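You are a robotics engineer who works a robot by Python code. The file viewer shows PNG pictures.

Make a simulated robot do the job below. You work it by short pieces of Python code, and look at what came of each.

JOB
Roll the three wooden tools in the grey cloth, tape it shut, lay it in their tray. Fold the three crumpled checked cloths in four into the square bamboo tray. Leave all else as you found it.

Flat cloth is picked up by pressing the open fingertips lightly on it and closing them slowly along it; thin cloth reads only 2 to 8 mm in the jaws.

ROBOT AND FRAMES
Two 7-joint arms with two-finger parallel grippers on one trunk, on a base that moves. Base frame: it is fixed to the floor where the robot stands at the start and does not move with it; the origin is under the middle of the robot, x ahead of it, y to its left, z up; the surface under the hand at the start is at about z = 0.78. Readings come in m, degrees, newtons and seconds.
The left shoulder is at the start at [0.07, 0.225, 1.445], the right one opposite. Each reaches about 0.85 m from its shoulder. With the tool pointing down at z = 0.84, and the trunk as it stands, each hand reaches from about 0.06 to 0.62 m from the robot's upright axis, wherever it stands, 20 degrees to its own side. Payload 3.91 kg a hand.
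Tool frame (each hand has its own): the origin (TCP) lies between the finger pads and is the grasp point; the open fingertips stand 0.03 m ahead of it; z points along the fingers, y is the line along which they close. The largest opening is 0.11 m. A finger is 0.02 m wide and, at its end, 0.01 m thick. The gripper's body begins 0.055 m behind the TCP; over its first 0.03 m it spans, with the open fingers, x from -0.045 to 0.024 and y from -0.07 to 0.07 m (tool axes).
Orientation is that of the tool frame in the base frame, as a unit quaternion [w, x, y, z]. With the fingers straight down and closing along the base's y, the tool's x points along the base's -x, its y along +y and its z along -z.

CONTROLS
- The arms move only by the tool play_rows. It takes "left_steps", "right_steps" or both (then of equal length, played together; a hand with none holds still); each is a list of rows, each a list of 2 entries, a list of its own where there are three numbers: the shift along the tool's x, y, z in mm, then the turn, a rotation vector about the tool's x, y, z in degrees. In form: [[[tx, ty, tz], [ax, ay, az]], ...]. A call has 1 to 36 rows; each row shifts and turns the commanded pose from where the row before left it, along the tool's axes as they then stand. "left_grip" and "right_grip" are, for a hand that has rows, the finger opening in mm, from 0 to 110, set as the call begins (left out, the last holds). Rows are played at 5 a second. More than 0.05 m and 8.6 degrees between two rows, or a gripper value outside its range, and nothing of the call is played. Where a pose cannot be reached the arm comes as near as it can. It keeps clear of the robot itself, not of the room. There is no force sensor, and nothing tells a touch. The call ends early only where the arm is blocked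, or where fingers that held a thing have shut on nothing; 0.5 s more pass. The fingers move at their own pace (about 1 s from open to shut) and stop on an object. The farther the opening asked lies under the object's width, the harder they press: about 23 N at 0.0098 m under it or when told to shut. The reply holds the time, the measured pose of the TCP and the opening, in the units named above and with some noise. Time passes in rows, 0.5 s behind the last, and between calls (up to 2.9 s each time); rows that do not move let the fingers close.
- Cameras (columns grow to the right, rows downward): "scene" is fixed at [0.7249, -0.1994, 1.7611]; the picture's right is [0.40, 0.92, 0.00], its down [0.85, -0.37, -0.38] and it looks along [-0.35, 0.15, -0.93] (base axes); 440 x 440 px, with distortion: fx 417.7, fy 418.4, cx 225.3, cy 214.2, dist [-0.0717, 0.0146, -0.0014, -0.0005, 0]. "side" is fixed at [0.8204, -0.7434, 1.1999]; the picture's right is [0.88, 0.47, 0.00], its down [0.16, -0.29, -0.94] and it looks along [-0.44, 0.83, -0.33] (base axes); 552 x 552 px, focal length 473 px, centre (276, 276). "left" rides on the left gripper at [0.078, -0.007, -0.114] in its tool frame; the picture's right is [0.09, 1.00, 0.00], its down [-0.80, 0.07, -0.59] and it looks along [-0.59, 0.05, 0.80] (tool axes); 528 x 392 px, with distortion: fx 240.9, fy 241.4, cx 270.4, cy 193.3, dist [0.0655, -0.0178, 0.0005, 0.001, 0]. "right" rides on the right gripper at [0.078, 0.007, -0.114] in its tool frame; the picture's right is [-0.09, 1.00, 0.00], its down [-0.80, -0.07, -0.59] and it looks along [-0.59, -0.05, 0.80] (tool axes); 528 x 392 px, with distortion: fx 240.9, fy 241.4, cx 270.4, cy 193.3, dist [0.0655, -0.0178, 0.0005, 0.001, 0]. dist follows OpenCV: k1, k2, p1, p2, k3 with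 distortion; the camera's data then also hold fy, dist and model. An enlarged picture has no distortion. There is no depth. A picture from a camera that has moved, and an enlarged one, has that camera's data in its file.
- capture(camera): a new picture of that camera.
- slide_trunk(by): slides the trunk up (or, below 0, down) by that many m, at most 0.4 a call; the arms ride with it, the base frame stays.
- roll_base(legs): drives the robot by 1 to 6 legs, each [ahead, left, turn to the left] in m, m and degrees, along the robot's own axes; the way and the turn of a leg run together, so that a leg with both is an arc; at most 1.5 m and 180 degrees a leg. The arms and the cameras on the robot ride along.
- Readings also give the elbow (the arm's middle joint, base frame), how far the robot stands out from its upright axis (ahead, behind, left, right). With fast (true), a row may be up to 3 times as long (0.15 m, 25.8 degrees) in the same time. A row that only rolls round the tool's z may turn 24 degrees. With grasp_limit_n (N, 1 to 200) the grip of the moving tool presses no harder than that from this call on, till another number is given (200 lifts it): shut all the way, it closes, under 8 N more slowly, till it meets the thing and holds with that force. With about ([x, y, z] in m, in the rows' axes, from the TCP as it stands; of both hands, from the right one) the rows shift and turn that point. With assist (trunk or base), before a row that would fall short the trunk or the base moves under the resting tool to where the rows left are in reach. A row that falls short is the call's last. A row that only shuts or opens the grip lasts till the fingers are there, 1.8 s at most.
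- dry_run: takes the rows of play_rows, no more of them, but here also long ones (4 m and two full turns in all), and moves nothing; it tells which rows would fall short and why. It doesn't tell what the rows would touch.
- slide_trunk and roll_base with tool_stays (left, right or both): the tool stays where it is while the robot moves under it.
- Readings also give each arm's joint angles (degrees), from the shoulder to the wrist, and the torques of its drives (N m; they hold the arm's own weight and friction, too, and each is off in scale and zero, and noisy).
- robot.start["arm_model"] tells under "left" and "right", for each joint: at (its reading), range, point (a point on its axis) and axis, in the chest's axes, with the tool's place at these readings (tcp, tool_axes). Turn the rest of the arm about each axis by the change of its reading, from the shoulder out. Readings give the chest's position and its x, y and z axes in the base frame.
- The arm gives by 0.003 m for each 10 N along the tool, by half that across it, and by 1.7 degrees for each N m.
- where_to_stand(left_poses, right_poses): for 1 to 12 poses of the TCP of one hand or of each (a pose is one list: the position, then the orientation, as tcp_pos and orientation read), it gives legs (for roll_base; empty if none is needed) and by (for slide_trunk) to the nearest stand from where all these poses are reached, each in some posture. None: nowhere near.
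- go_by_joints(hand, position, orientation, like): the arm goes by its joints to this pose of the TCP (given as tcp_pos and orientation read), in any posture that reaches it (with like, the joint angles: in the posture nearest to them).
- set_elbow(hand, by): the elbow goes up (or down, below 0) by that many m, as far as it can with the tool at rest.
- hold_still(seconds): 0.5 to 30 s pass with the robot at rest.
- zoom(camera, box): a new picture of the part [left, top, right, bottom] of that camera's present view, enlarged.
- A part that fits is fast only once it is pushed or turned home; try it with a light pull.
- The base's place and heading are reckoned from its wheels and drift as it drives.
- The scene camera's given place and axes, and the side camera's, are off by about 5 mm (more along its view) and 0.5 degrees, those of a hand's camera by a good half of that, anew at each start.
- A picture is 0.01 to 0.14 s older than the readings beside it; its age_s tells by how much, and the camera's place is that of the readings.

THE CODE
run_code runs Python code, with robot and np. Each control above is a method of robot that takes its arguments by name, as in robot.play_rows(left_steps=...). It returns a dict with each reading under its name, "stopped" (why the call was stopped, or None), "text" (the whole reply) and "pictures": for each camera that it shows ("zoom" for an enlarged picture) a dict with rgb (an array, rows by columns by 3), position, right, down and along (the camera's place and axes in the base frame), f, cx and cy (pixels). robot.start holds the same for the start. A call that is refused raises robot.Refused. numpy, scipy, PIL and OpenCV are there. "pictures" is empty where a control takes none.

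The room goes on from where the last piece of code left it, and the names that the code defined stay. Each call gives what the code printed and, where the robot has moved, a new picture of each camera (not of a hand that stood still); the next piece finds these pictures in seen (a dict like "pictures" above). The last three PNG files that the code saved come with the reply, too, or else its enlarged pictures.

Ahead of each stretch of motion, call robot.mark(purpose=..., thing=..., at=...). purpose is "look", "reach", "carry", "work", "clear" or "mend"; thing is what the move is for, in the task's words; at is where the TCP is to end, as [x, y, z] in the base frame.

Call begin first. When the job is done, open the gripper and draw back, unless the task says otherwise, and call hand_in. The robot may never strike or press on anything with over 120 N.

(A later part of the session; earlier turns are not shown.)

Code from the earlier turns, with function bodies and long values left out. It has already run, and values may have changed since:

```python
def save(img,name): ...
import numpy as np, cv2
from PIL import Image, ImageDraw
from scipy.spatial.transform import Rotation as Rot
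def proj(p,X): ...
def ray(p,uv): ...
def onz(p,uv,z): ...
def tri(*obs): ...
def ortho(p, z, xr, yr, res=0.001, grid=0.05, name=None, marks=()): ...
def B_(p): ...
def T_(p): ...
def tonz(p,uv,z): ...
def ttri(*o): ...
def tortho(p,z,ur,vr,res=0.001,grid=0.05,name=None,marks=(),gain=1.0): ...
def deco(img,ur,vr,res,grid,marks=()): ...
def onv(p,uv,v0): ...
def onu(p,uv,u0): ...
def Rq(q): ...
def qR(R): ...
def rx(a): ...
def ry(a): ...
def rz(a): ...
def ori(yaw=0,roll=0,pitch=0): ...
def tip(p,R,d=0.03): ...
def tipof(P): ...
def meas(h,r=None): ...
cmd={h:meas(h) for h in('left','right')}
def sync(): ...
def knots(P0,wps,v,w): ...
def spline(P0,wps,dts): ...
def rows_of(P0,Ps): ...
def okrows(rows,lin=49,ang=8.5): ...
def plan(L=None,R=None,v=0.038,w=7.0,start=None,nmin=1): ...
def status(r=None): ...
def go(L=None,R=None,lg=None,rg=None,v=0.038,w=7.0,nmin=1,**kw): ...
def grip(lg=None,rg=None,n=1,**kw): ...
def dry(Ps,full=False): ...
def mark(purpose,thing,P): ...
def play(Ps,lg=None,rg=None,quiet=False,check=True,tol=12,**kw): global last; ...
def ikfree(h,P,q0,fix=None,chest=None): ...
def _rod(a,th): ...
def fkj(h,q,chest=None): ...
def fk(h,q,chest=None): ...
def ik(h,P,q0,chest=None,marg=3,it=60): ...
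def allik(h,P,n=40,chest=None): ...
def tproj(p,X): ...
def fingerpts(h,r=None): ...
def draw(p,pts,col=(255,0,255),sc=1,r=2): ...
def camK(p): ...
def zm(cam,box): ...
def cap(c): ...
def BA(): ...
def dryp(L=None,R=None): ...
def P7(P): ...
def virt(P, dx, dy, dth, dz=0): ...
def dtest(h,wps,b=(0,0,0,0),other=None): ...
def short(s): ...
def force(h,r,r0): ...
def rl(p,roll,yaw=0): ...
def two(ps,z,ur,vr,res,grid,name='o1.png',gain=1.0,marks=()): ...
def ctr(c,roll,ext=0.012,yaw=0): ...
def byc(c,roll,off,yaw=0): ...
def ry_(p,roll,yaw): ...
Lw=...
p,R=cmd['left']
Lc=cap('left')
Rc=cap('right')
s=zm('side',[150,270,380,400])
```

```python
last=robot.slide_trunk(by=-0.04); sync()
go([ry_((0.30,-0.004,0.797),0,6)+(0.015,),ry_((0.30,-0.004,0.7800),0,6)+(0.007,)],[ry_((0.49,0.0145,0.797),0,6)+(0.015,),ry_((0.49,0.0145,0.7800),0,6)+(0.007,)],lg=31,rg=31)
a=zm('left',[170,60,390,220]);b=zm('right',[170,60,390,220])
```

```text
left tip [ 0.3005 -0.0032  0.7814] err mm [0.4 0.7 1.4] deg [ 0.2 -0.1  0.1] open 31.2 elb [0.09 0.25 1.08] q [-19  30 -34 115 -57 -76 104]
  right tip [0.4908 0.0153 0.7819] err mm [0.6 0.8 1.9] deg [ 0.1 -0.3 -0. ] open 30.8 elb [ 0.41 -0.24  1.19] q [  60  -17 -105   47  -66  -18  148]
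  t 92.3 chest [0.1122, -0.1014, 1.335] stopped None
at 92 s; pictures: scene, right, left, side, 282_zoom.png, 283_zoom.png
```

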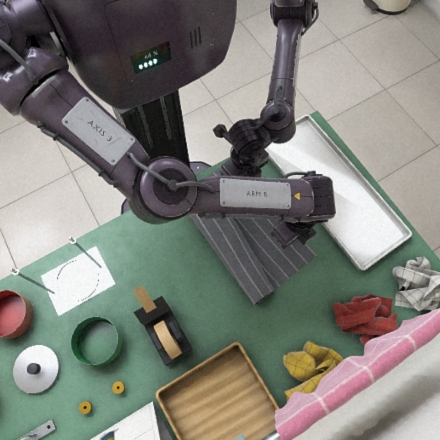

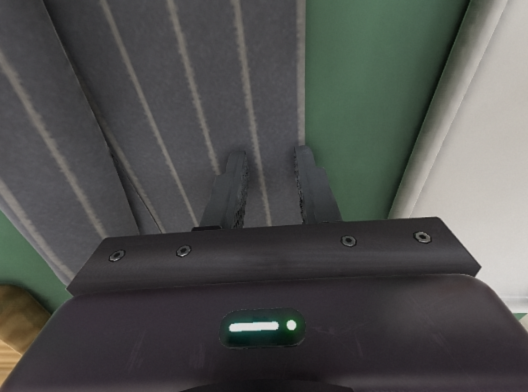

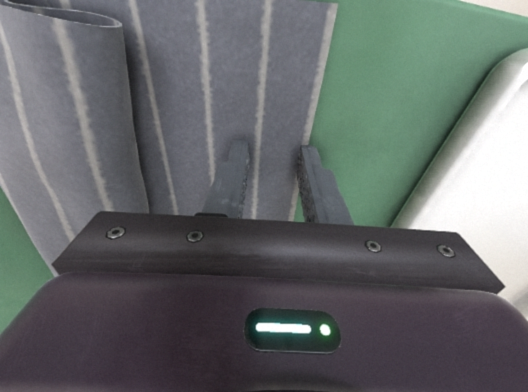

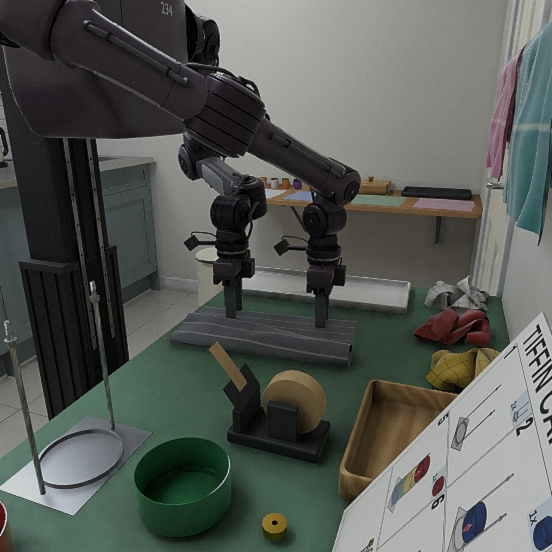

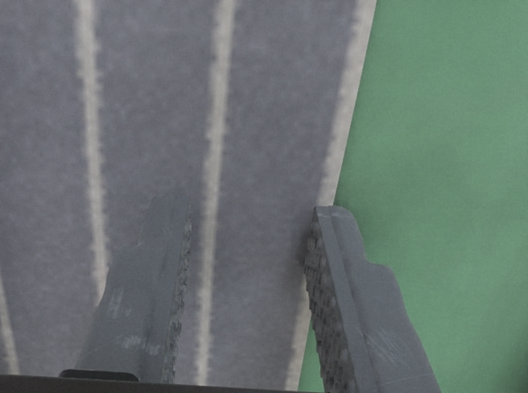

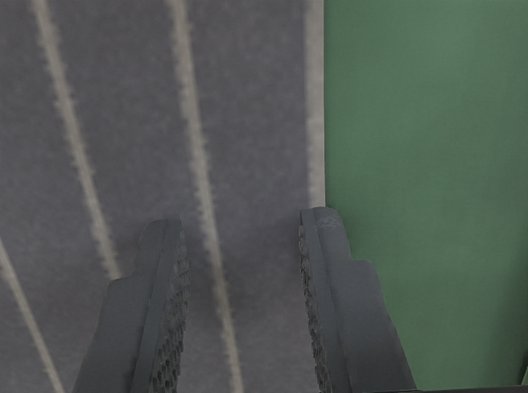

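```python
mark('work','grey cloth',ry_((0.308,-0.115,0.828),8,2))
grip(lg=0,rg=0,grasp_limit_n=15)
if min(last['left_opening'],last['right_opening'])>0.002:
    go([ry_((0.301,-0.015,0.808),0,5),ry_((0.303,-0.05,0.838),0,3),ry_((0.306,-0.09,0.838),3,1),ry_((0.308,-0.117,0.827),8,0)],
       [ry_((0.491,0.000,0.82),4,5),ry_((0.494,-0.05,0.855),8,4),ry_((0.497,-0.11,0.845),16,3),ry_((0.50,-0.148,0.820),25,2)],v=0.018,grasp_limit_n=25)
sp=zm('scene',[150,140,330,330]);Lc=cap('left');Rc=cap('right'); two([Lc,Rc],0.805,(0.2,0.62),(-0.22,0.02),0.0005,0.02,gain=1.2)
s=zm('side',[150,270,380,400]); Image.fromarray(np.clip(s['rgb']*1.4,0,255).astype(np.uint8)).save('o2.png')
```

```text
left tip [ 0.3009 -0.0036  0.7814] err mm [0.9 0.2 1.4] deg [ 0.3 -0.1  0.2] open 6.8 elb [0.09 0.24 1.08] q [-19  29 -34 115 -57 -76 104]
  right tip [0.4906 0.0162 0.7821] err mm [0.4 1.7 2.1] deg [-0.  -0.2  0.2] open 5.7 elb [ 0.41 -0.24  1.19] q [  60  -17 -105   47  -66  -17  148]
  t 94.0 chest [0.1121, -0.1012, 1.3347] stopped None
  left tip [ 0.309  -0.1183  0.8262] err mm [ 1.  -1.4 -0.8] deg [ 0.2  0.  -0.2] open 6.5 elb [0.1  0.11 1.04] q [ -15    3  -41  106  -61 -106  101]
  right tip [ 0.5002 -0.1492  0.82  ] err mm [ 0.2 -1.3  0. ] deg [ 0.2 -0.1  0.1] open 2.7 elb [ 0.38 -0.51  1.2 ] q [ 58  37 -95  93 -46  -9 133]
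  t 97.3 chest [0.1136, -0.1038, 1.3348] stopped None
at 97 s; pictures: scene, right, left, side, o1.png, o2.png
```

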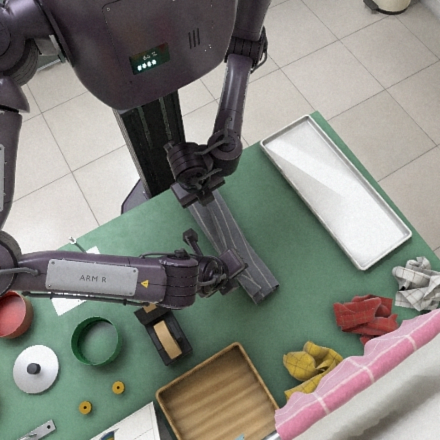

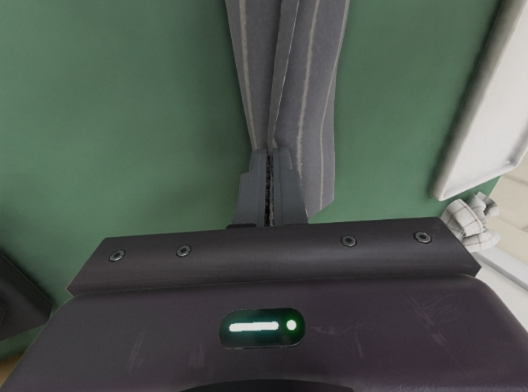

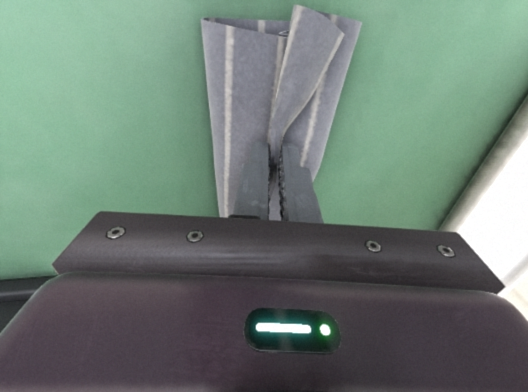

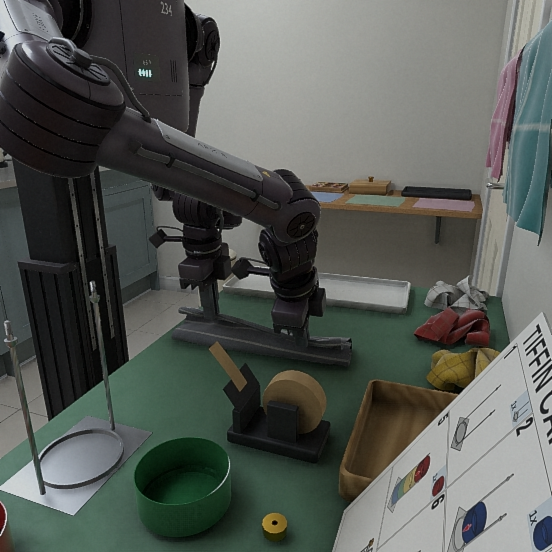

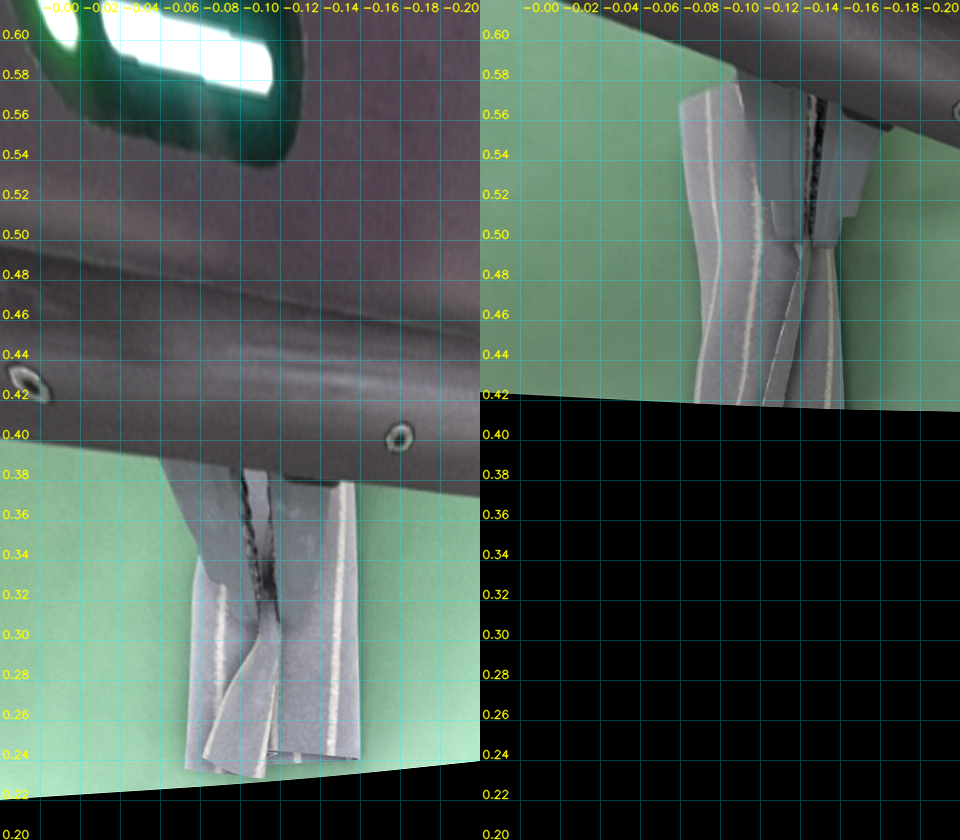

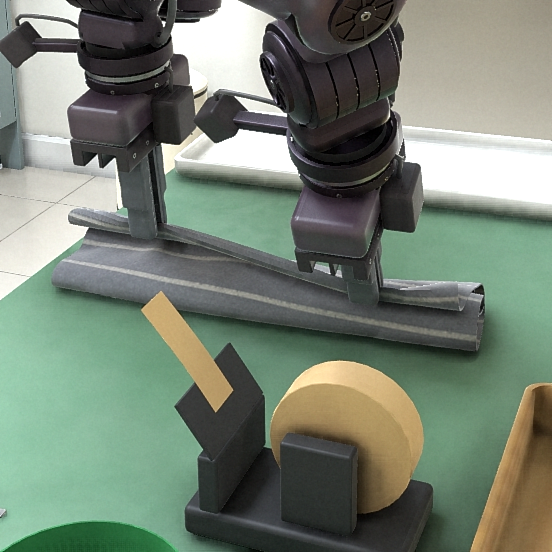

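```python
go([ry_((0.308,-0.125,0.824),6,0)],[ry_((0.50,-0.148,0.820),25,2)],v=0.006,quiet=True)
grip(lg=20,rg=20,quiet=True)
mark('clear','grey cloth',ry_((0.31,-0.15,0.85),0,0))
go([ry_((0.308,-0.130,0.829),5,0),ry_((0.309,-0.155,0.830),2,0),ry_((0.31,-0.165,0.845),0,0)],
   [ry_((0.50,-0.155,0.826),24,2),ry_((0.50,-0.18,0.828),18,2),ry_((0.50,-0.19,0.85),10,2)],v=0.015)
sp=zm('scene',[150,140,330,330]);Lc=cap('left');Rc=cap('right'); two([Lc,Rc],0.805,(0.2,0.62),(-0.22,0.02),0.0005,0.02,gain=1.2)
s=zm('side',[150,270,380,400]); Image.fromarray(np.clip(s['rgb']*1.4,0,255).astype(np.uint8)).save('o2.png')
```

```text
left tip [ 0.311  -0.1649  0.8442] err mm [ 1.2 -0.1 -0.8] deg [ 0.3  0.3 -0. ] open 19.8 elb [0.1  0.09 1.04] q [ -15   -1  -41  106  -60 -102  100]
  right tip [ 0.5008 -0.19    0.8498] err mm [ 0.8  0.  -0.1] deg [-0.1 -0.  -0.1] open 19.4 elb [ 0.4  -0.49  1.23] q [ 65  34 -96  98 -63 -17 146]
  t 102.0 chest [0.1137, -0.1038, 1.3351] stopped None
at 102 s; pictures: scene, right, left, side, o1.png, o2.png
```

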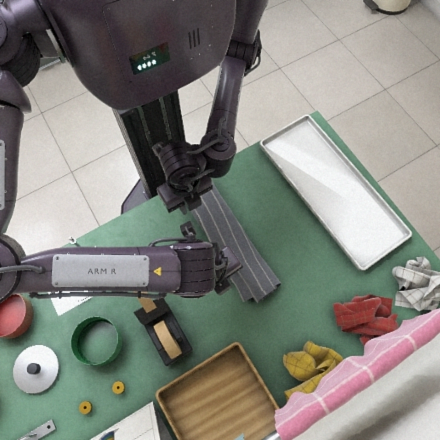

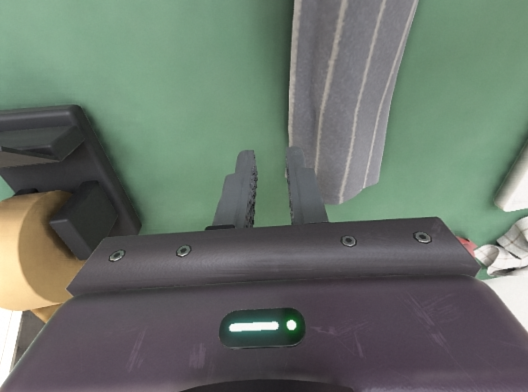

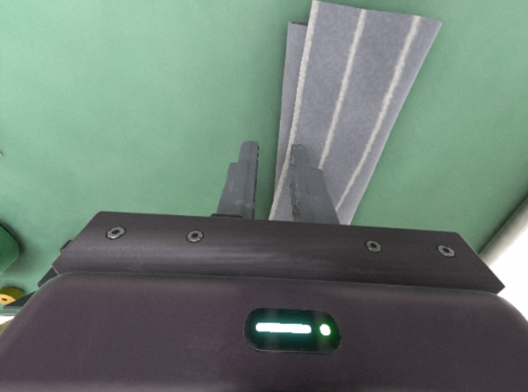

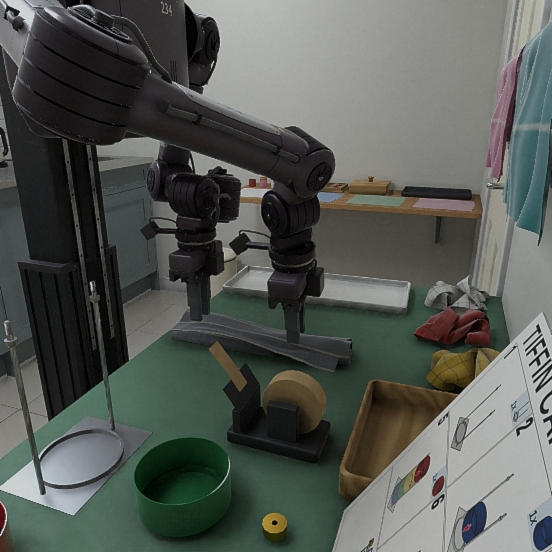

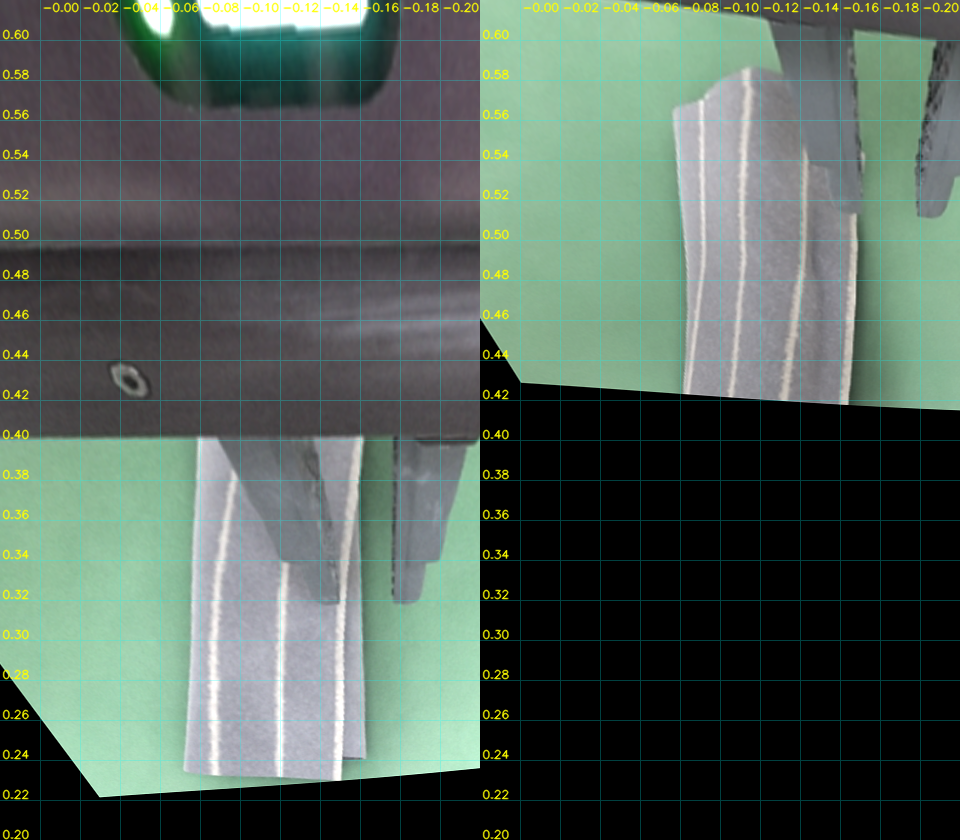

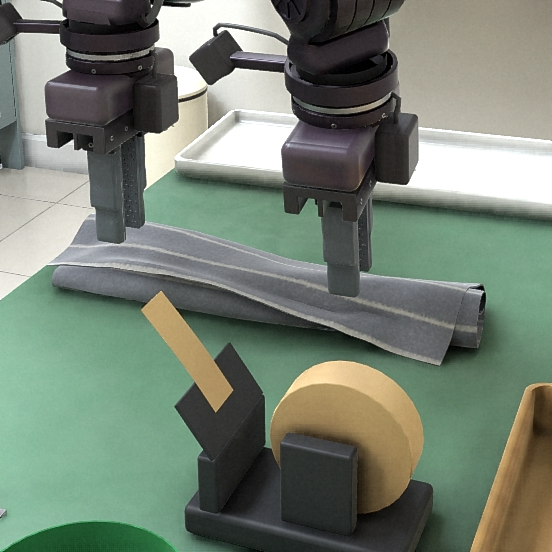

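```python
s2=zm('side',[165,295,365,385]); g=np.clip(s2['rgb']*1.5,0,255).astype(np.uint8)
Image.fromarray(cv2.resize(g[130:420],None,fx=2,fy=2,interpolation=cv2.INTER_CUBIC)).save('o1.png')
for px,v0 in [((48,264),-0.150),((100,264),-0.151),((140,268),-0.152),((200,279),-0.156),((240,291),-0.16),((300,315),-0.166),((380,343),-0.172),((440,364),-0.172)]:
    print(px,onv(s,px,v0))
print('bottom',onv(s,(200,313),-0.155),onv(s,(60,287),-0.158))
sp=zm('scene',[170,170,300,320]); Image.fromarray(np.clip(cv2.resize(sp['rgb'],None,fx=1.8,fy=1.8)*1.3,0,255).astype(np.uint8)).save('o2.png')
```

```text
(48, 264) [ 0.2332 -0.15    0.7966]
(100, 264) [ 0.2817 -0.151   0.8053]
(140, 268) [ 0.3176 -0.152   0.8085]
(200, 279) [ 0.3706 -0.156   0.8102]
(240, 291) [ 0.405  -0.16    0.8083]
(300, 315) [ 0.4547 -0.166   0.8008]
(380, 343) [ 0.517  -0.172   0.7935]
(440, 364) [ 0.5605 -0.172   0.7857]
bottom [ 0.3691 -0.155   0.7806] [ 0.2481 -0.158   0.7826]
at 102 s; pictures: o1.png, o2.png
```

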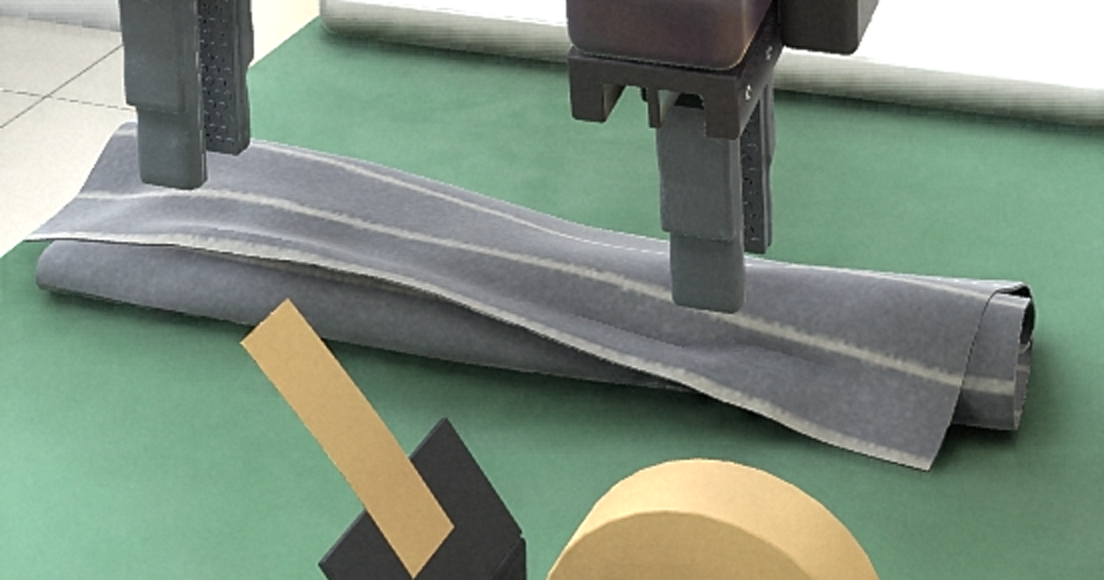

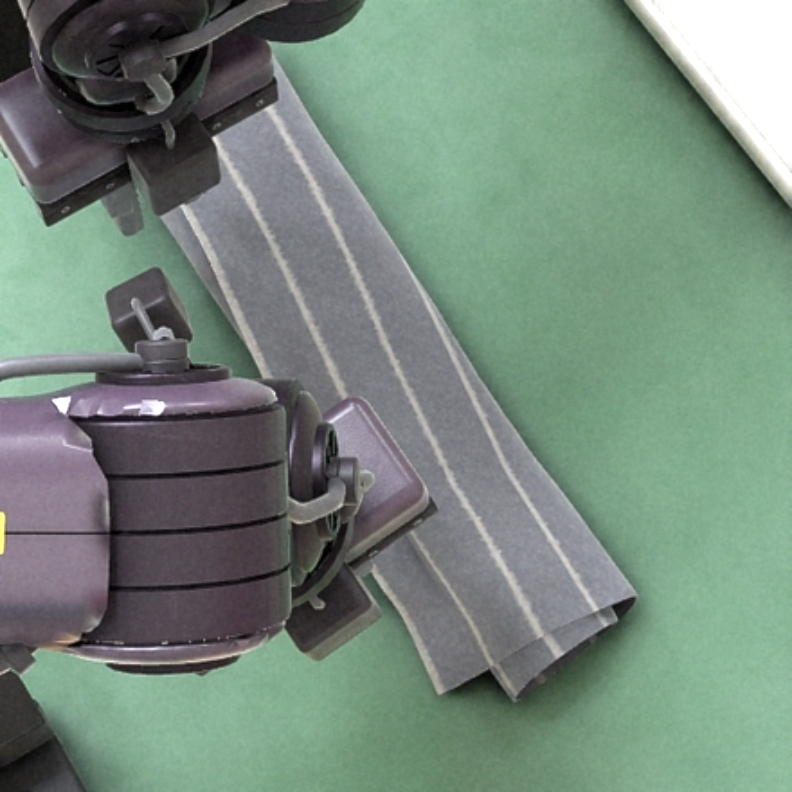

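```python
TT=np.array([0.4375,-0.3542,0.9033]); TRt=np.array([0.4802,-0.3548,0.8485]); dT=(TRt-TT)/np.linalg.norm(TRt-TT); nT=np.array([-dT[2],0,dT[0]]); nT/=np.linalg.norm(nT)
def tapeR(t,m,phi):
    t=np.array(t,float);t/=np.linalg.norm(t); m=np.array(m,float); m-=t*(m@t); m/=np.linalg.norm(m); x0=np.cross(m,t)
    z=t*np.cos(np.radians(phi))-x0*np.sin(np.radians(phi)); return np.stack([np.cross(m,z),m,z],1)
def slerp(A,B,s): return Rot.from_rotvec(Rot.from_matrix(B@A.T).as_rotvec()*s).as_matrix()@A
def appR(e,phi): 
    e=np.radians(e); return tapeR((0,-np.cos(e),-np.sin(e)),(0,-np.sin(e),np.cos(e)),phi)
G=TT+dT*0.016
for phi in (15,25,35):
    Rp=tapeR(dT,nT,phi)
    for e in (45,55,65):
        Ra=appR(e,phi)
        seq=lambda h:[(cmd[h][0]+[0,0,0.05],slerp(cmd[h][1],Rp,0.4)),tip(G-Rp[:,2]*0.05,Rp),tip(G,Rp),tip(G-dT*0.04+nT*0.02,Rp),tip((0.40,-0.2,0.92),slerp(Rp,Ra,0.5)),tip((0.39,-0.14,0.87),Ra),tip((0.39,-0.135,0.83),Ra)]
        print(phi,e,'R',dtest('right',seq('right'),other=[tip((0.33,0.0,0.86),ori())]+[tip((0.33,0.15,0.87),ori())]*6))
        print(phi,e,'L',dtest('left',seq('left'),other=[tip((0.55,-0.25,0.93),ori())]+[tip((0.62,-0.5,0.98),ori())]*6))
```

```text
15 45 R right hand would fall short: row 2, 5, 6, 7 (row 2: joint 3, 7 at its end (1 is at the shoulder
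15 45 L ok
15 55 R right hand would fall short: row 2, 5, 6, 7 (row 2: joint 3, 7 at its end (1 is at the shoulder
15 55 L ok
15 65 R right hand would fall short: row 2, 5, 6, 7 (row 2: joint 3, 7 at its end (1 is at the shoulder
15 65 L ok
25 45 R right hand would fall short: row 5, 6, 7 (row 5: joint 6, 7 at its end (1 is at the shoulder); 
25 45 L ok
25 55 R right hand would fall short: row 5, 6, 7 (row 5: joint 6, 7 at its end (1 is at the shoulder); 
25 55 L ok
25 65 R right hand would fall short: row 5, 6, 7 (row 5: joint 6, 7 at its end (1 is at the shoulder); 
25 65 L ok
35 45 R right hand would fall short: row 1, 2, 5, 6, 7 (row 1: joint 5, 7 at its end (1 is at the shoul
35 45 L ok
35 55 R right hand would fall short: row 1, 2, 5, 6, 7 (row 1: joint 5, 7 at its end (1 is at the shoul
35 55 L ok
35 65 R right hand would fall short: row 1, 2, 5, 6, 7 (row 1: joint 5, 7 at its end (1 is at the shoul
35 65 L ok
at 102 s; pictures: scene, side
```

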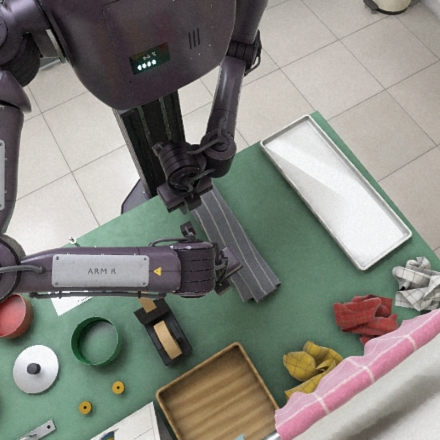

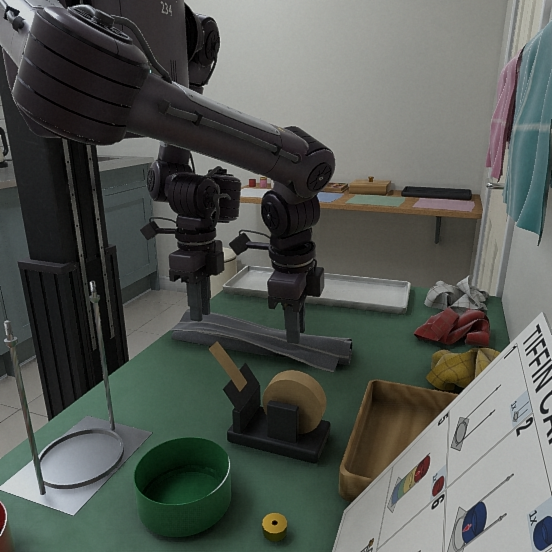

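```python
def boxpts(x,y,z,n=(2,3,3)):
    return np.array([[a,b,c] for a in np.linspace(*x,n[0]) for b in np.linspace(*y,n[1]) for c in np.linspace(*z,n[2])])
def ring(r,z,n=10): return np.array([[r*np.cos(a),r*np.sin(a),z] for a in np.linspace(0,2*np.pi,n,endpoint=False)])
def handpts(P,o=0.03,fingers=True):
    L=[boxpts((-.024,.024),(-.07,.07),(-.085,-.055),(2,7,2)),boxpts((-.026,.026),(-.055,.055),(-.12,-.085),(2,5,2)),boxpts((-.052,-.024),(-.025,.025),(-.11,-.06)),
       ring(.045,-.14),ring(.05,-.18),ring(.06,-.22),ring(.06,-.26),boxpts((.062,.108),(-.025,.025),(-.148,-.103))]
    if fingers:
        for s in(-1,1): L+=[boxpts((-.0105,.0105),(s*o/2,s*(o/2+.01)),(.008,.03),(2,2,2)),boxpts((-.0115,.0115),(s*o/2,s*(o/2+.017)),(-.055,.008),(2,2,4))]
    return P[0]+np.vstack(L)@P[1].T
OBS={'rod1':((0.309,0.324),(-0.425,-0.41),(0.78,1.003)),'rod2':((0.305,0.324),(-0.55,-0.53),(0.78,1.003)),
 'disp':((0.47,0.605),(-0.39,-0.32),(0.78,0.80)),'disproll':((0.505,0.595),(-0.368,-0.342),(0.78,0.878)),'plate':((0.465,0.495),(-0.39,-0.32),(0.78,0.865)),
 'wall':((0.845,1.0),(-1,1),(0,2)),'bowl':((0.41,0.52),(-0.555,-0.445),(0.78,0.83)),'poster':((0.64,0.845),(-1.0,-0.45),(0.78,1.08))}
def clear(Ps,o=0.03,table=True,skip=()):
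    out={}
    for h in Ps:
        X=np.vstack([handpts(P,o) for P in Ps[h]]); r={}
        for k,b in OBS.items():
            if k in skip: continue
            b=np.array(b); d=np.linalg.norm(np.maximum(0,np.maximum(b[:,0]-X,X-b[:,1])),axis=1).min()
            if d<0.04: r[k]=round(d*1000)
        r['bodyz']=round((np.vstack([handpts(P,o,False) for P in Ps[h]])[:,2].min()-0.78)*1000)
        out[h]=r
    print('clear mm',out)
PHI=25; Rp=tapeR(dT,nT,PHI); G=TT+dT*0.016
Ps=plan([tip((0.335,-0.19,0.885),slerp(cmd['left'][1],Rp,0.35)),tip((0.385,-0.28,0.935),slerp(cmd['left'][1],Rp,0.8)),tip(G-Rp[:,2]*0.035,Rp)+(0.025,)],
        [tip((0.56,-0.21,0.89),ori(0,5,5)),tip((0.615,-0.25,0.93),ori(0,0,8)),tip((0.64,-0.28,0.95),ori(0,0,10))])
clear(Ps); mark('reach','tape',tip(G,Rp))
play(Ps,lg=24,rg=20)
s=zm('side',[170,290,300,420]); Image.fromarray(draw(s,np.vstack([fingerpts('left'),TT]))).save('o1.png')
a=zm('left',[190,80,370,220]); Image.fromarray(draw(a,np.array([TT,TRt,G]))).save('o2.png')
```

```text
clear mm {'left': {'bodyz': 145}, 'right': {'bodyz': 146}}
  left tip [ 0.4287 -0.3397  0.9139] err mm [ 0.9 -0.4 -1.7] deg [ 0.1  0.2 -0.2] open 23.6 elb [0.44 0.04 1.23] q [  69  -10 -115   97  -39  -62   76]
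  right tip [ 0.6396 -0.2798  0.951 ] err mm [-0.5  0.3  1. ] deg [-0.2 -0.1 -0.1] open 19.4 elb [ 0.41 -0.5   1.29] q [ 80  36 -93  88 -74 -16 141]
  t 105.9 chest [0.1155, -0.1044, 1.3357] stopped None
at 106 s; pictures: scene, right, left, side, o1.png, o2.png
```

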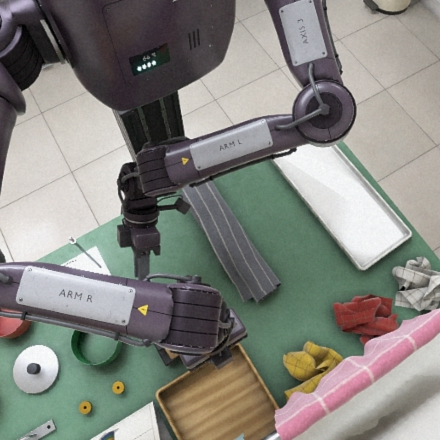

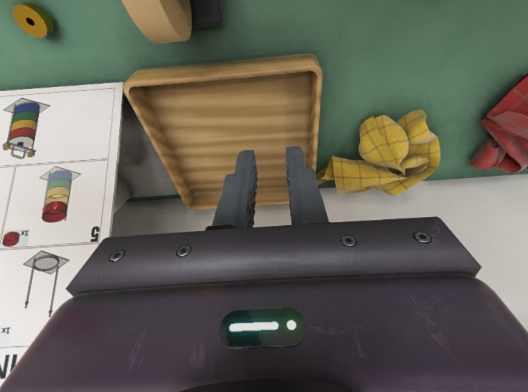

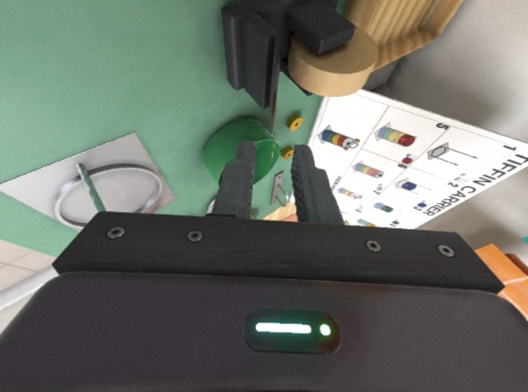

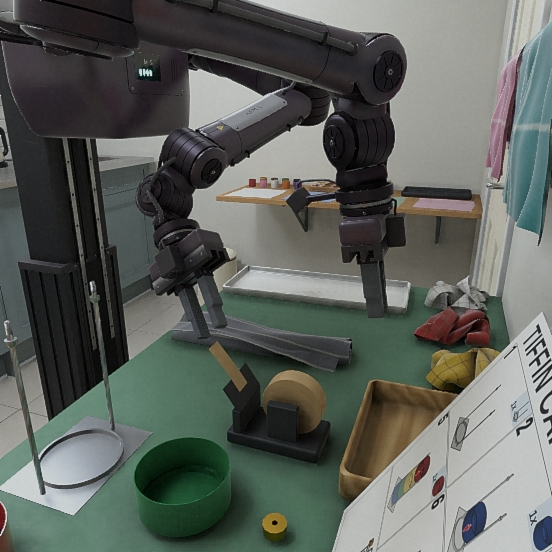

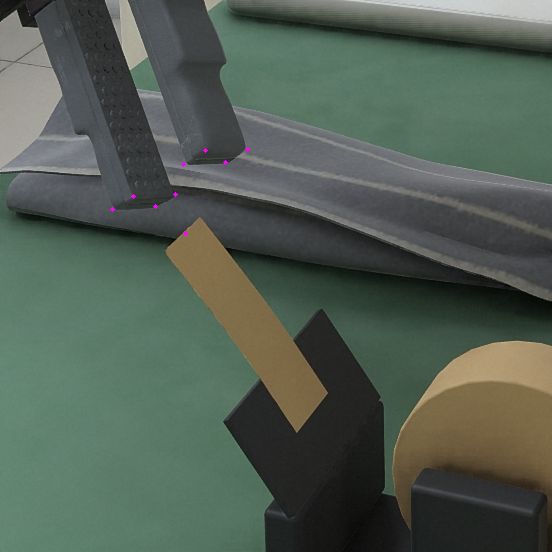

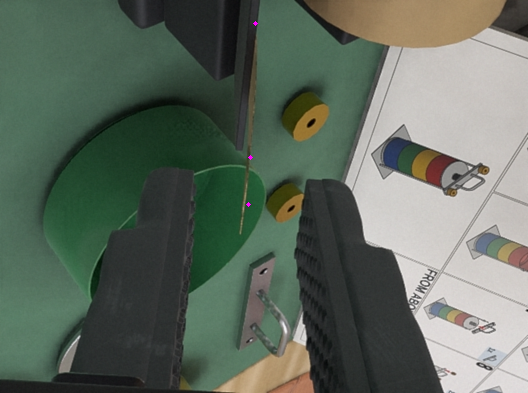

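```python
go([tip(G,Rp)],v=0.015,quiet=True)
grip(lg=0,grasp_limit_n=25)
s0=zm('side',[170,290,300,420])
mark('carry','tape',tip(G+nT*0.02-dT*0.015,Rp))
go([tip(G+nT*0.02-dT*0.015,Rp)],v=0.008)
s=zm('side',[170,290,300,420]); a=zm('left',[190,40,370,180])
```

```text
left tip [ 0.4484 -0.3553  0.8889] err mm [ 1.2 -1.  -1.6] deg [ 0.1  0.3 -0.2] open 1.5 elb [0.43 0.02 1.22] q [  69  -13 -119   90  -32  -57   72]
  right tip [ 0.6398 -0.2803  0.9505] err mm [-0.1 -0.2  0.5] deg [-0.2  0.  -0.1] open 19.4 elb [ 0.41 -0.5   1.29] q [ 80  36 -93  88 -74 -16 141]
  t 107.9 chest [0.1157, -0.1047, 1.3344] stopped None
  left tip [ 0.4546 -0.3543  0.9139] err mm [ 0.8 -0.1 -0.9] deg [ 0.2  0.1 -0.1] open 1.5 elb [0.44 0.04 1.23] q [  70  -10 -114   92  -38  -58   72]
  right tip [ 0.64   -0.2803  0.9504] err mm [-0.  -0.1  0.4] deg [-0.2  0.  -0.1] open 19.4 elb [ 0.41 -0.5   1.29] q [ 80  36 -93  88 -74 -16 141]
  t 109.2 chest [0.116, -0.1047, 1.3344] stopped None
at 109 s; pictures: scene, left, side, 332_zoom.png, 335_zoom.png, 336_zoom.png
```

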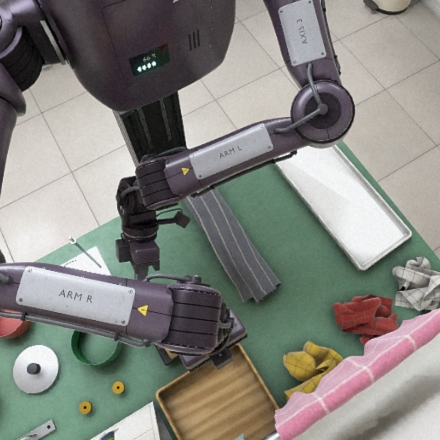

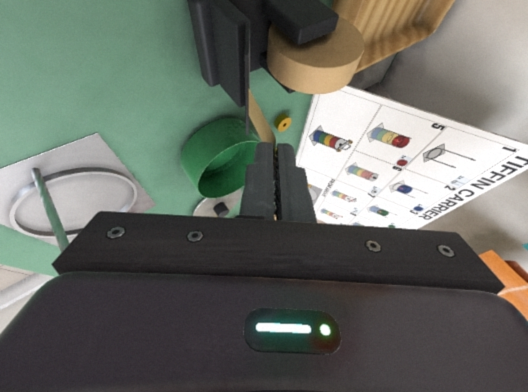

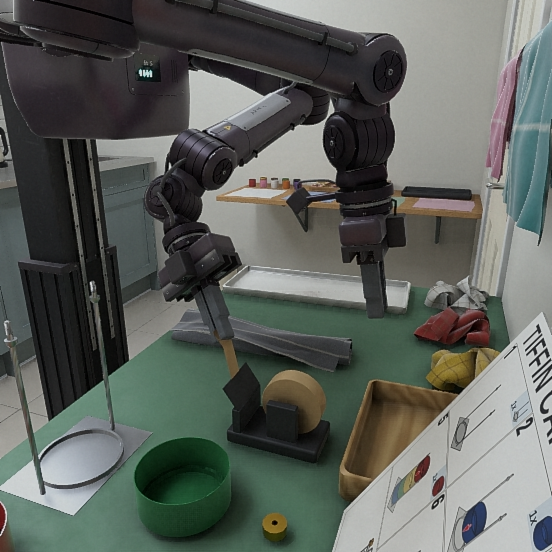

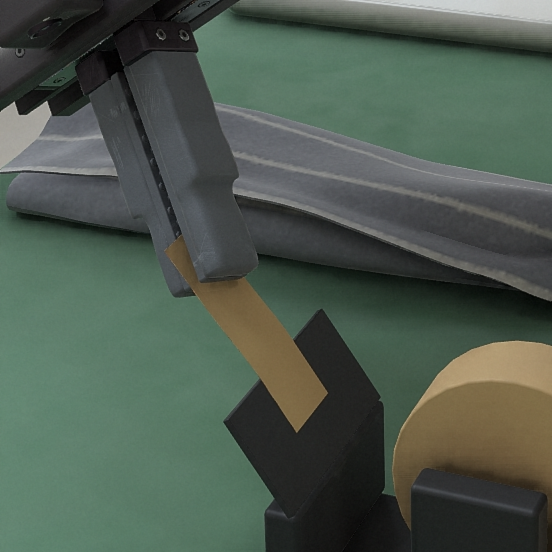

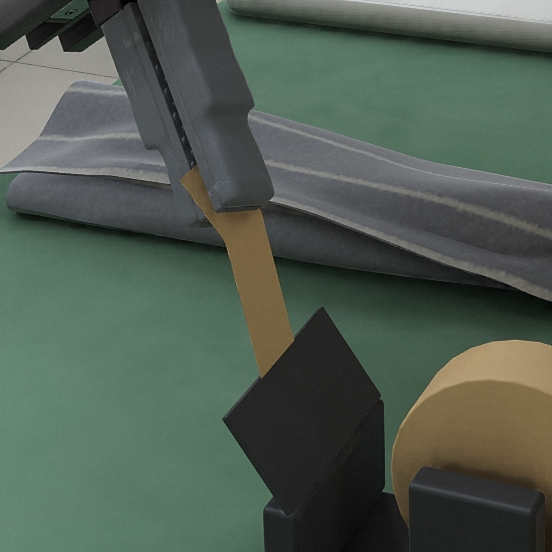

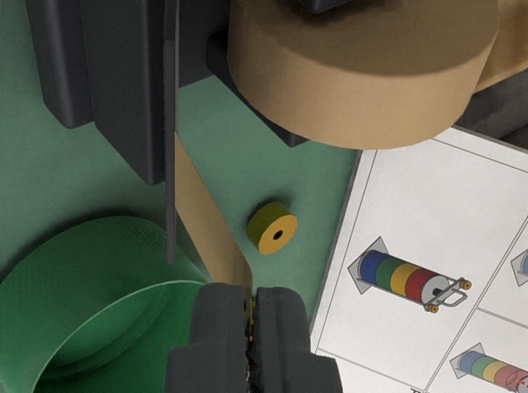

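```python
r0=last
Q=G+nT*0.02-dT*0.015+np.array([-0.008,0,0.03])
go([tip(Q,Rp)],v=0.008); print(force('left',last,r0))
s=zm('side',[170,290,300,420]); a=zm('left',[190,40,370,180])
```

```text
left tip [ 0.447  -0.3544  0.9423] err mm [ 1.1 -0.2 -2.5] deg [ 0.1 -0.  -0.1] open 1.5 elb [0.44 0.04 1.22] q [  68   -9 -108   96  -45  -61   73]
  right tip [ 0.6398 -0.28    0.9505] err mm [-0.2  0.1  0.5] deg [-0.2  0.  -0.1] open 19.4 elb [ 0.41 -0.5   1.29] q [ 80  36 -93  88 -74 -16 141]
  t 110.5 chest [0.1157, -0.1045, 1.3344] stopped None
[0.8 0.3 1.8]
at 111 s; pictures: scene, left, side, 340_zoom.png, 341_zoom.png
```

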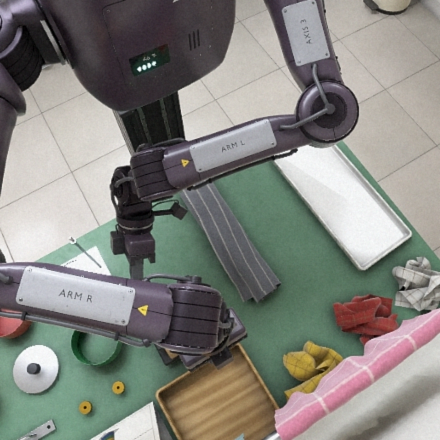

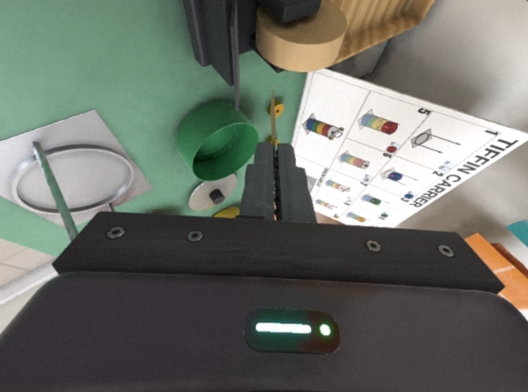

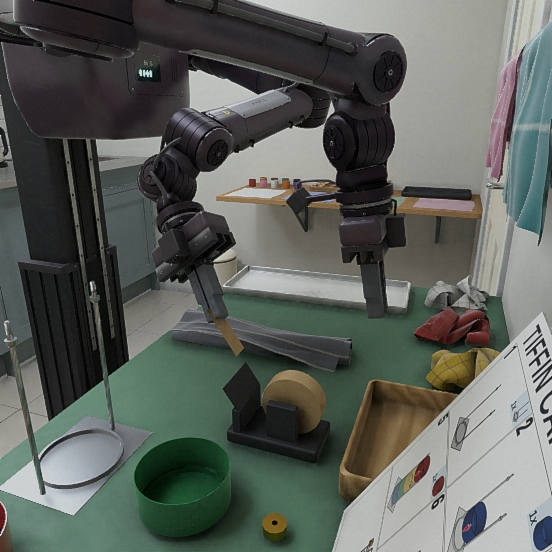

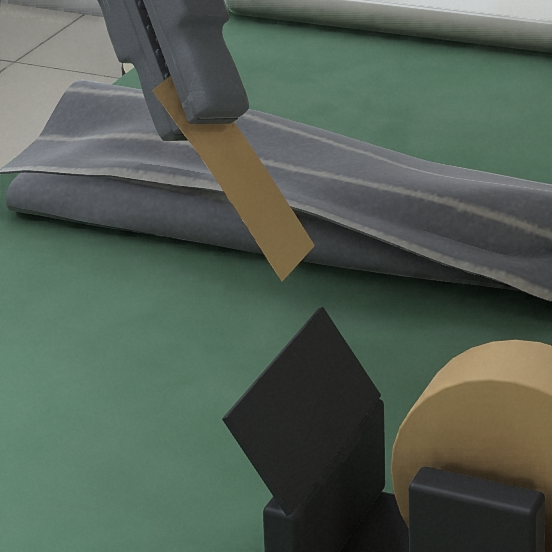

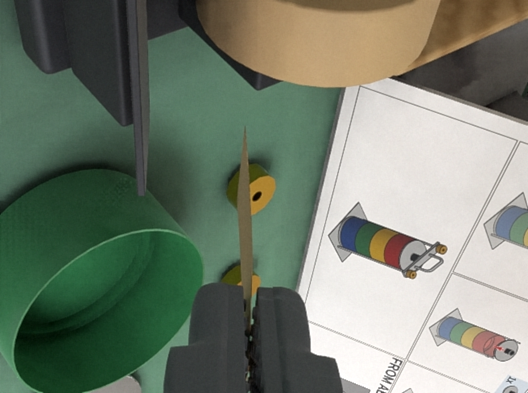

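```python
pL,RL=meas('left')
def onplane(p,uv,p0,n):
    c,v=ray(p,uv); c=T_(c);v=T_(v); return c+v*((p0-c)@n)/(v@n)
E=[RL.T@(onplane(s,q,pL,RL[:,1])-pL) for q in((282,281),(314,245),(152,90))]; print(np.array(E))
print(RL.T@(ttri((s,(314,245)),(a,(245,127)))[0]-pL))
Eend=(E[0]+E[1])/2; tdir=E[0]-E[2]; print(np.linalg.norm(tdir),np.degrees(np.arctan2(tdir[0],tdir[2])))
PHI=float(np.degrees(np.arctan2(tdir[0],tdir[2])))
def tape_pose(contact,e,beyond,lift,phi=None):
    R=appR(e,PHI if phi is None else phi); e=np.radians(e); t=np.array([0,-np.cos(e),-np.sin(e)]); m=R[:,1]
    end=np.array(contact)+t*beyond+m*lift; return (end-R@Eend,R)
SEAM=np.array([0.39,-0.157,0.8095])
Pa=tape_pose(SEAM,48,0.028,0.014); print(tipof(Pa))
mark('carry','tape',Pa)
Ps=plan([tip((0.425,-0.27,0.93),slerp(Rp,Pa[1],0.3)),tip((0.405,-0.18,0.885),slerp(Rp,Pa[1],0.8)),Pa+(0.02,)]); clear(Ps)
play(Ps)
s=zm('side',[200,290,310,390]); sp=zm('scene',[185,195,265,275]); a=zm('left',[150,20,400,210])
```

```text
[[ 0.0079  0.      0.0822]
 [ 0.0293  0.      0.0719]
 [-0.0188 -0.      0.0185]]
[ 0.0334 -0.0036  0.0706]
0.06909890307096363 22.772243989538172
[ 0.391  -0.1523  0.8356]
clear mm {'left': {'bodyz': 60}}
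  left tip [ 0.392  -0.1517  0.8349] err mm [ 0.9  0.7 -0.8] deg [-0.1  0.1  0.2] open 1.5 elb [0.44 0.21 1.26] q [  78   23 -134   94  -13   23  -27]
  right tip [ 0.6401 -0.2793  0.9506] err mm [0.1 0.9 0.6] deg [-0.2  0.  -0.1] open 19.4 elb [ 0.41 -0.5   1.29] q [ 80  36 -93  88 -74 -16 141]
  t 113.8 chest [0.116, -0.103, 1.3355] stopped None
at 114 s; pictures: scene, left, side, 345_zoom.png, 346_zoom.png, 347_zoom.png
```

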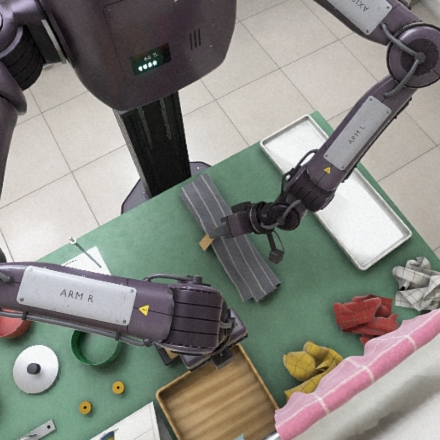

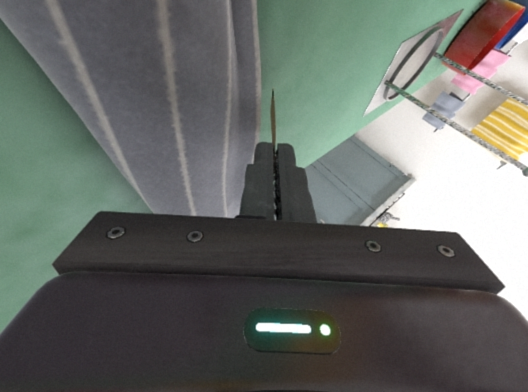

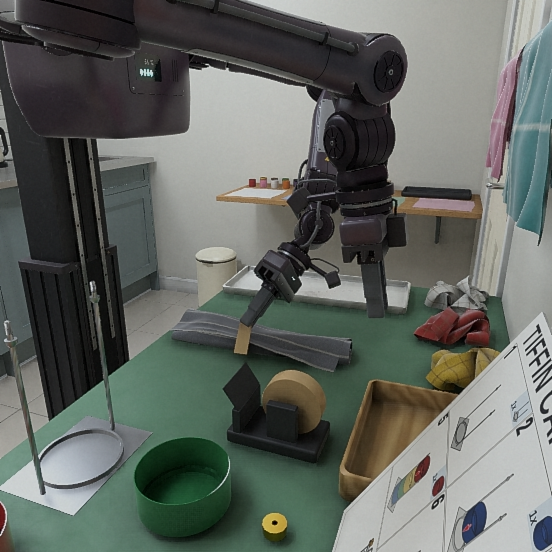

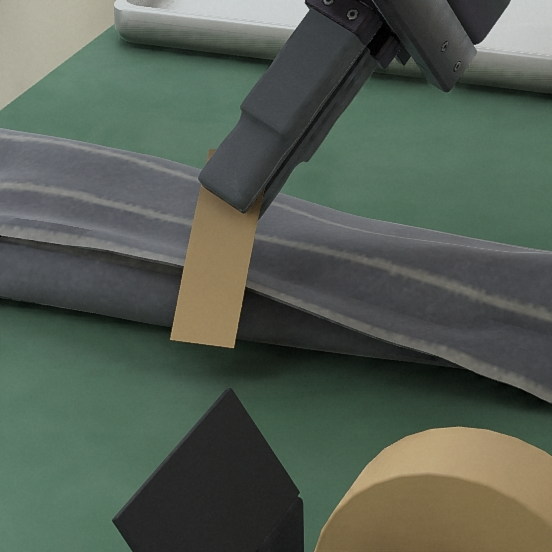

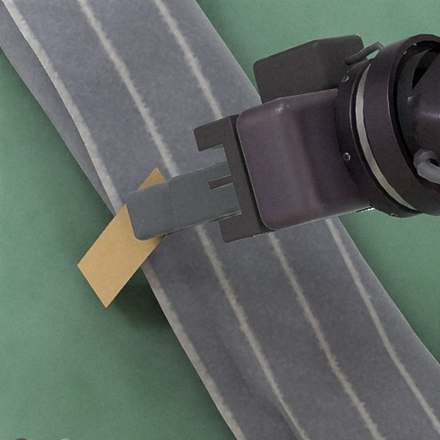

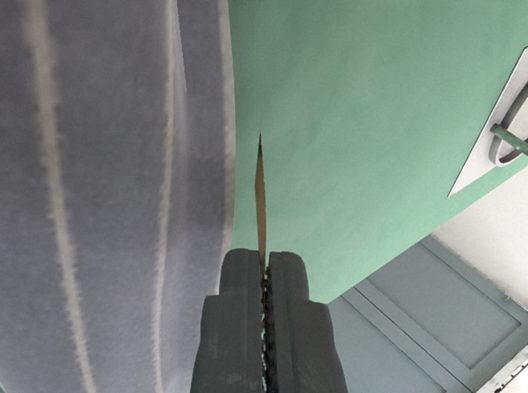

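```python
def curve_tri(p1,pts1,p2,poly2):
    poly2=np.array(poly2,float); dense=np.vstack([np.linspace(poly2[i],poly2[i+1],40) for i in range(len(poly2)-1)]); out=[]
    for q in pts1:
        best=min(((sum(tri((p1,q),(p2,tuple(d)))[1])+0.0,i) for i,d in enumerate(dense)))
        X,e=ttri((p1,q),(p2,tuple(dense[best[1]]))); out.append(X); print(q,X,e)
    return np.array(out)
curve_tri(sp,[(72,130),(95,175),(111,208),(148,275),(175,325)],s,[(0,239),(100,250),(180,266),(247,288),(300,311),(400,352)])
print('stripe1'); curve_tri(sp,[(135,125),(160,170),(203,235),(235,300)],s,[(0,187),(100,196),(185,217),(260,237),(350,253),(440,283)])
print('tape end',ttri((sp,(77,265)),(s,(170,341))),ttri((sp,(106,308)),(s,(234,348))))
```

```text
(72, 130) [ 0.3331 -0.1565  0.808 ] [0.2, 0.2]
(95, 175) [ 0.3574 -0.1588  0.8096] [0.0, 0.0]
(111, 208) [ 0.3746 -0.1606  0.8102] [0.1, 0.1]
(148, 275) [ 0.4084 -0.1618  0.8056] [0.0, 0.0]
(175, 325) [ 0.4324 -0.1626  0.7999] [0.0, 0.0]
stripe1
(135, 125) [ 0.3485 -0.1328  0.8165] [0.1, 0.1]
(160, 170) [ 0.3722 -0.1339  0.8152] [0.0, 0.0]
(203, 235) [ 0.407  -0.1328  0.812 ] [0.0, 0.0]
(235, 300) [ 0.4397 -0.1364  0.8126] [0.1, 0.1]
tape end (array([ 0.3845, -0.1846,  0.7936]), [0.0, 0.0]) (array([ 0.4086, -0.1838,  0.7951]), [0.1, 0.1])
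at 114 s; pictures: none, as the robot has not moved
```

```python
UT=0.372
Pc=tape_pose((UT-0.003,-0.1568,0.8035),48,0.024,0.0); print(tipof(Pc))
for ro in (15,25,35):
    Rr=rx(ro)@ori()
    Rw=[tip((0.55,-0.25,0.90),rx(10)@ori()),tip((0.42,-0.22,0.86),Rr),tip((UT,-0.19,0.82),Rr),tip((UT,-0.175,0.81),Rr),tip((UT,-0.168,0.80),Rr),tip((UT,-0.164,0.789),Rr),tip((UT,-0.156,0.818),Rr)]
    print(ro,dtest('left',[Pc]*7,other=Rw))
```

```text
[ 0.37   -0.139   0.8232]
15 ok
25 ok
35 ok
at 114 s; pictures: scene, side
```

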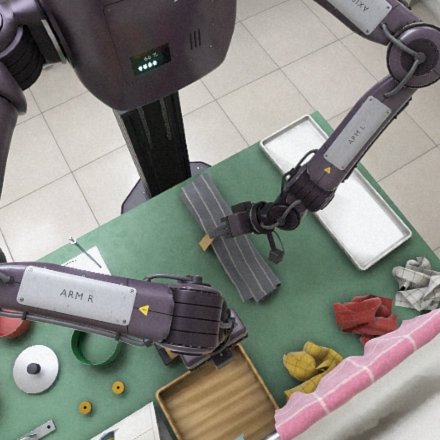

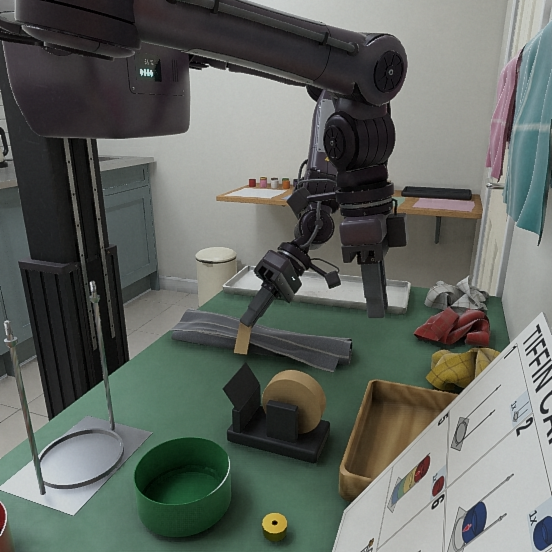

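```python
Pc=tape_pose((UT-0.004,-0.1568,0.8035),48,0.023,0.001); Pm=tape_pose((UT-0.004,-0.1568,0.8035),48,0.023,0.013)
Rr=rx(25)@ori()
mark('work','tape',Pc)
Ps=plan([Pa,Pm,Pc+(0.006,)],[tip((0.54,-0.245,0.91),rx(8)@ori()),tip((0.41,-0.22,0.865),rx(22)@ori()),tip((UT,-0.195,0.835),Rr)]); clear(Ps,0.0)
play(Ps,rg=0)
s=zm('side',[190,290,290,380]); a=zm('left',[170,50,370,200]); b=zm('right',[200,70,400,220])
```

```text
clear mm {'left': {'bodyz': 49}, 'right': {'bodyz': 102}}
  left tip [ 0.3702 -0.139   0.8242] err mm [ 1.1  0.2 -0.5] deg [-0.   0.1  0.3] open 1.5 elb [0.42 0.24 1.24] q [  71   29 -126   96  -21   20  -35]
  right tip [ 0.3724 -0.1944  0.8345] err mm [ 0.2  0.5 -0.5] deg [ 0.1 -0.2 -0.2] open 0.0 elb [ 0.31 -0.58  1.22] q [  51   56 -100  119  -37  -22  133]
  t 116.1 chest [0.1143, -0.1034, 1.3346] stopped None
at 116 s; pictures: scene, right, left, side, 355_zoom.png, 356_zoom.png, 357_zoom.png
```

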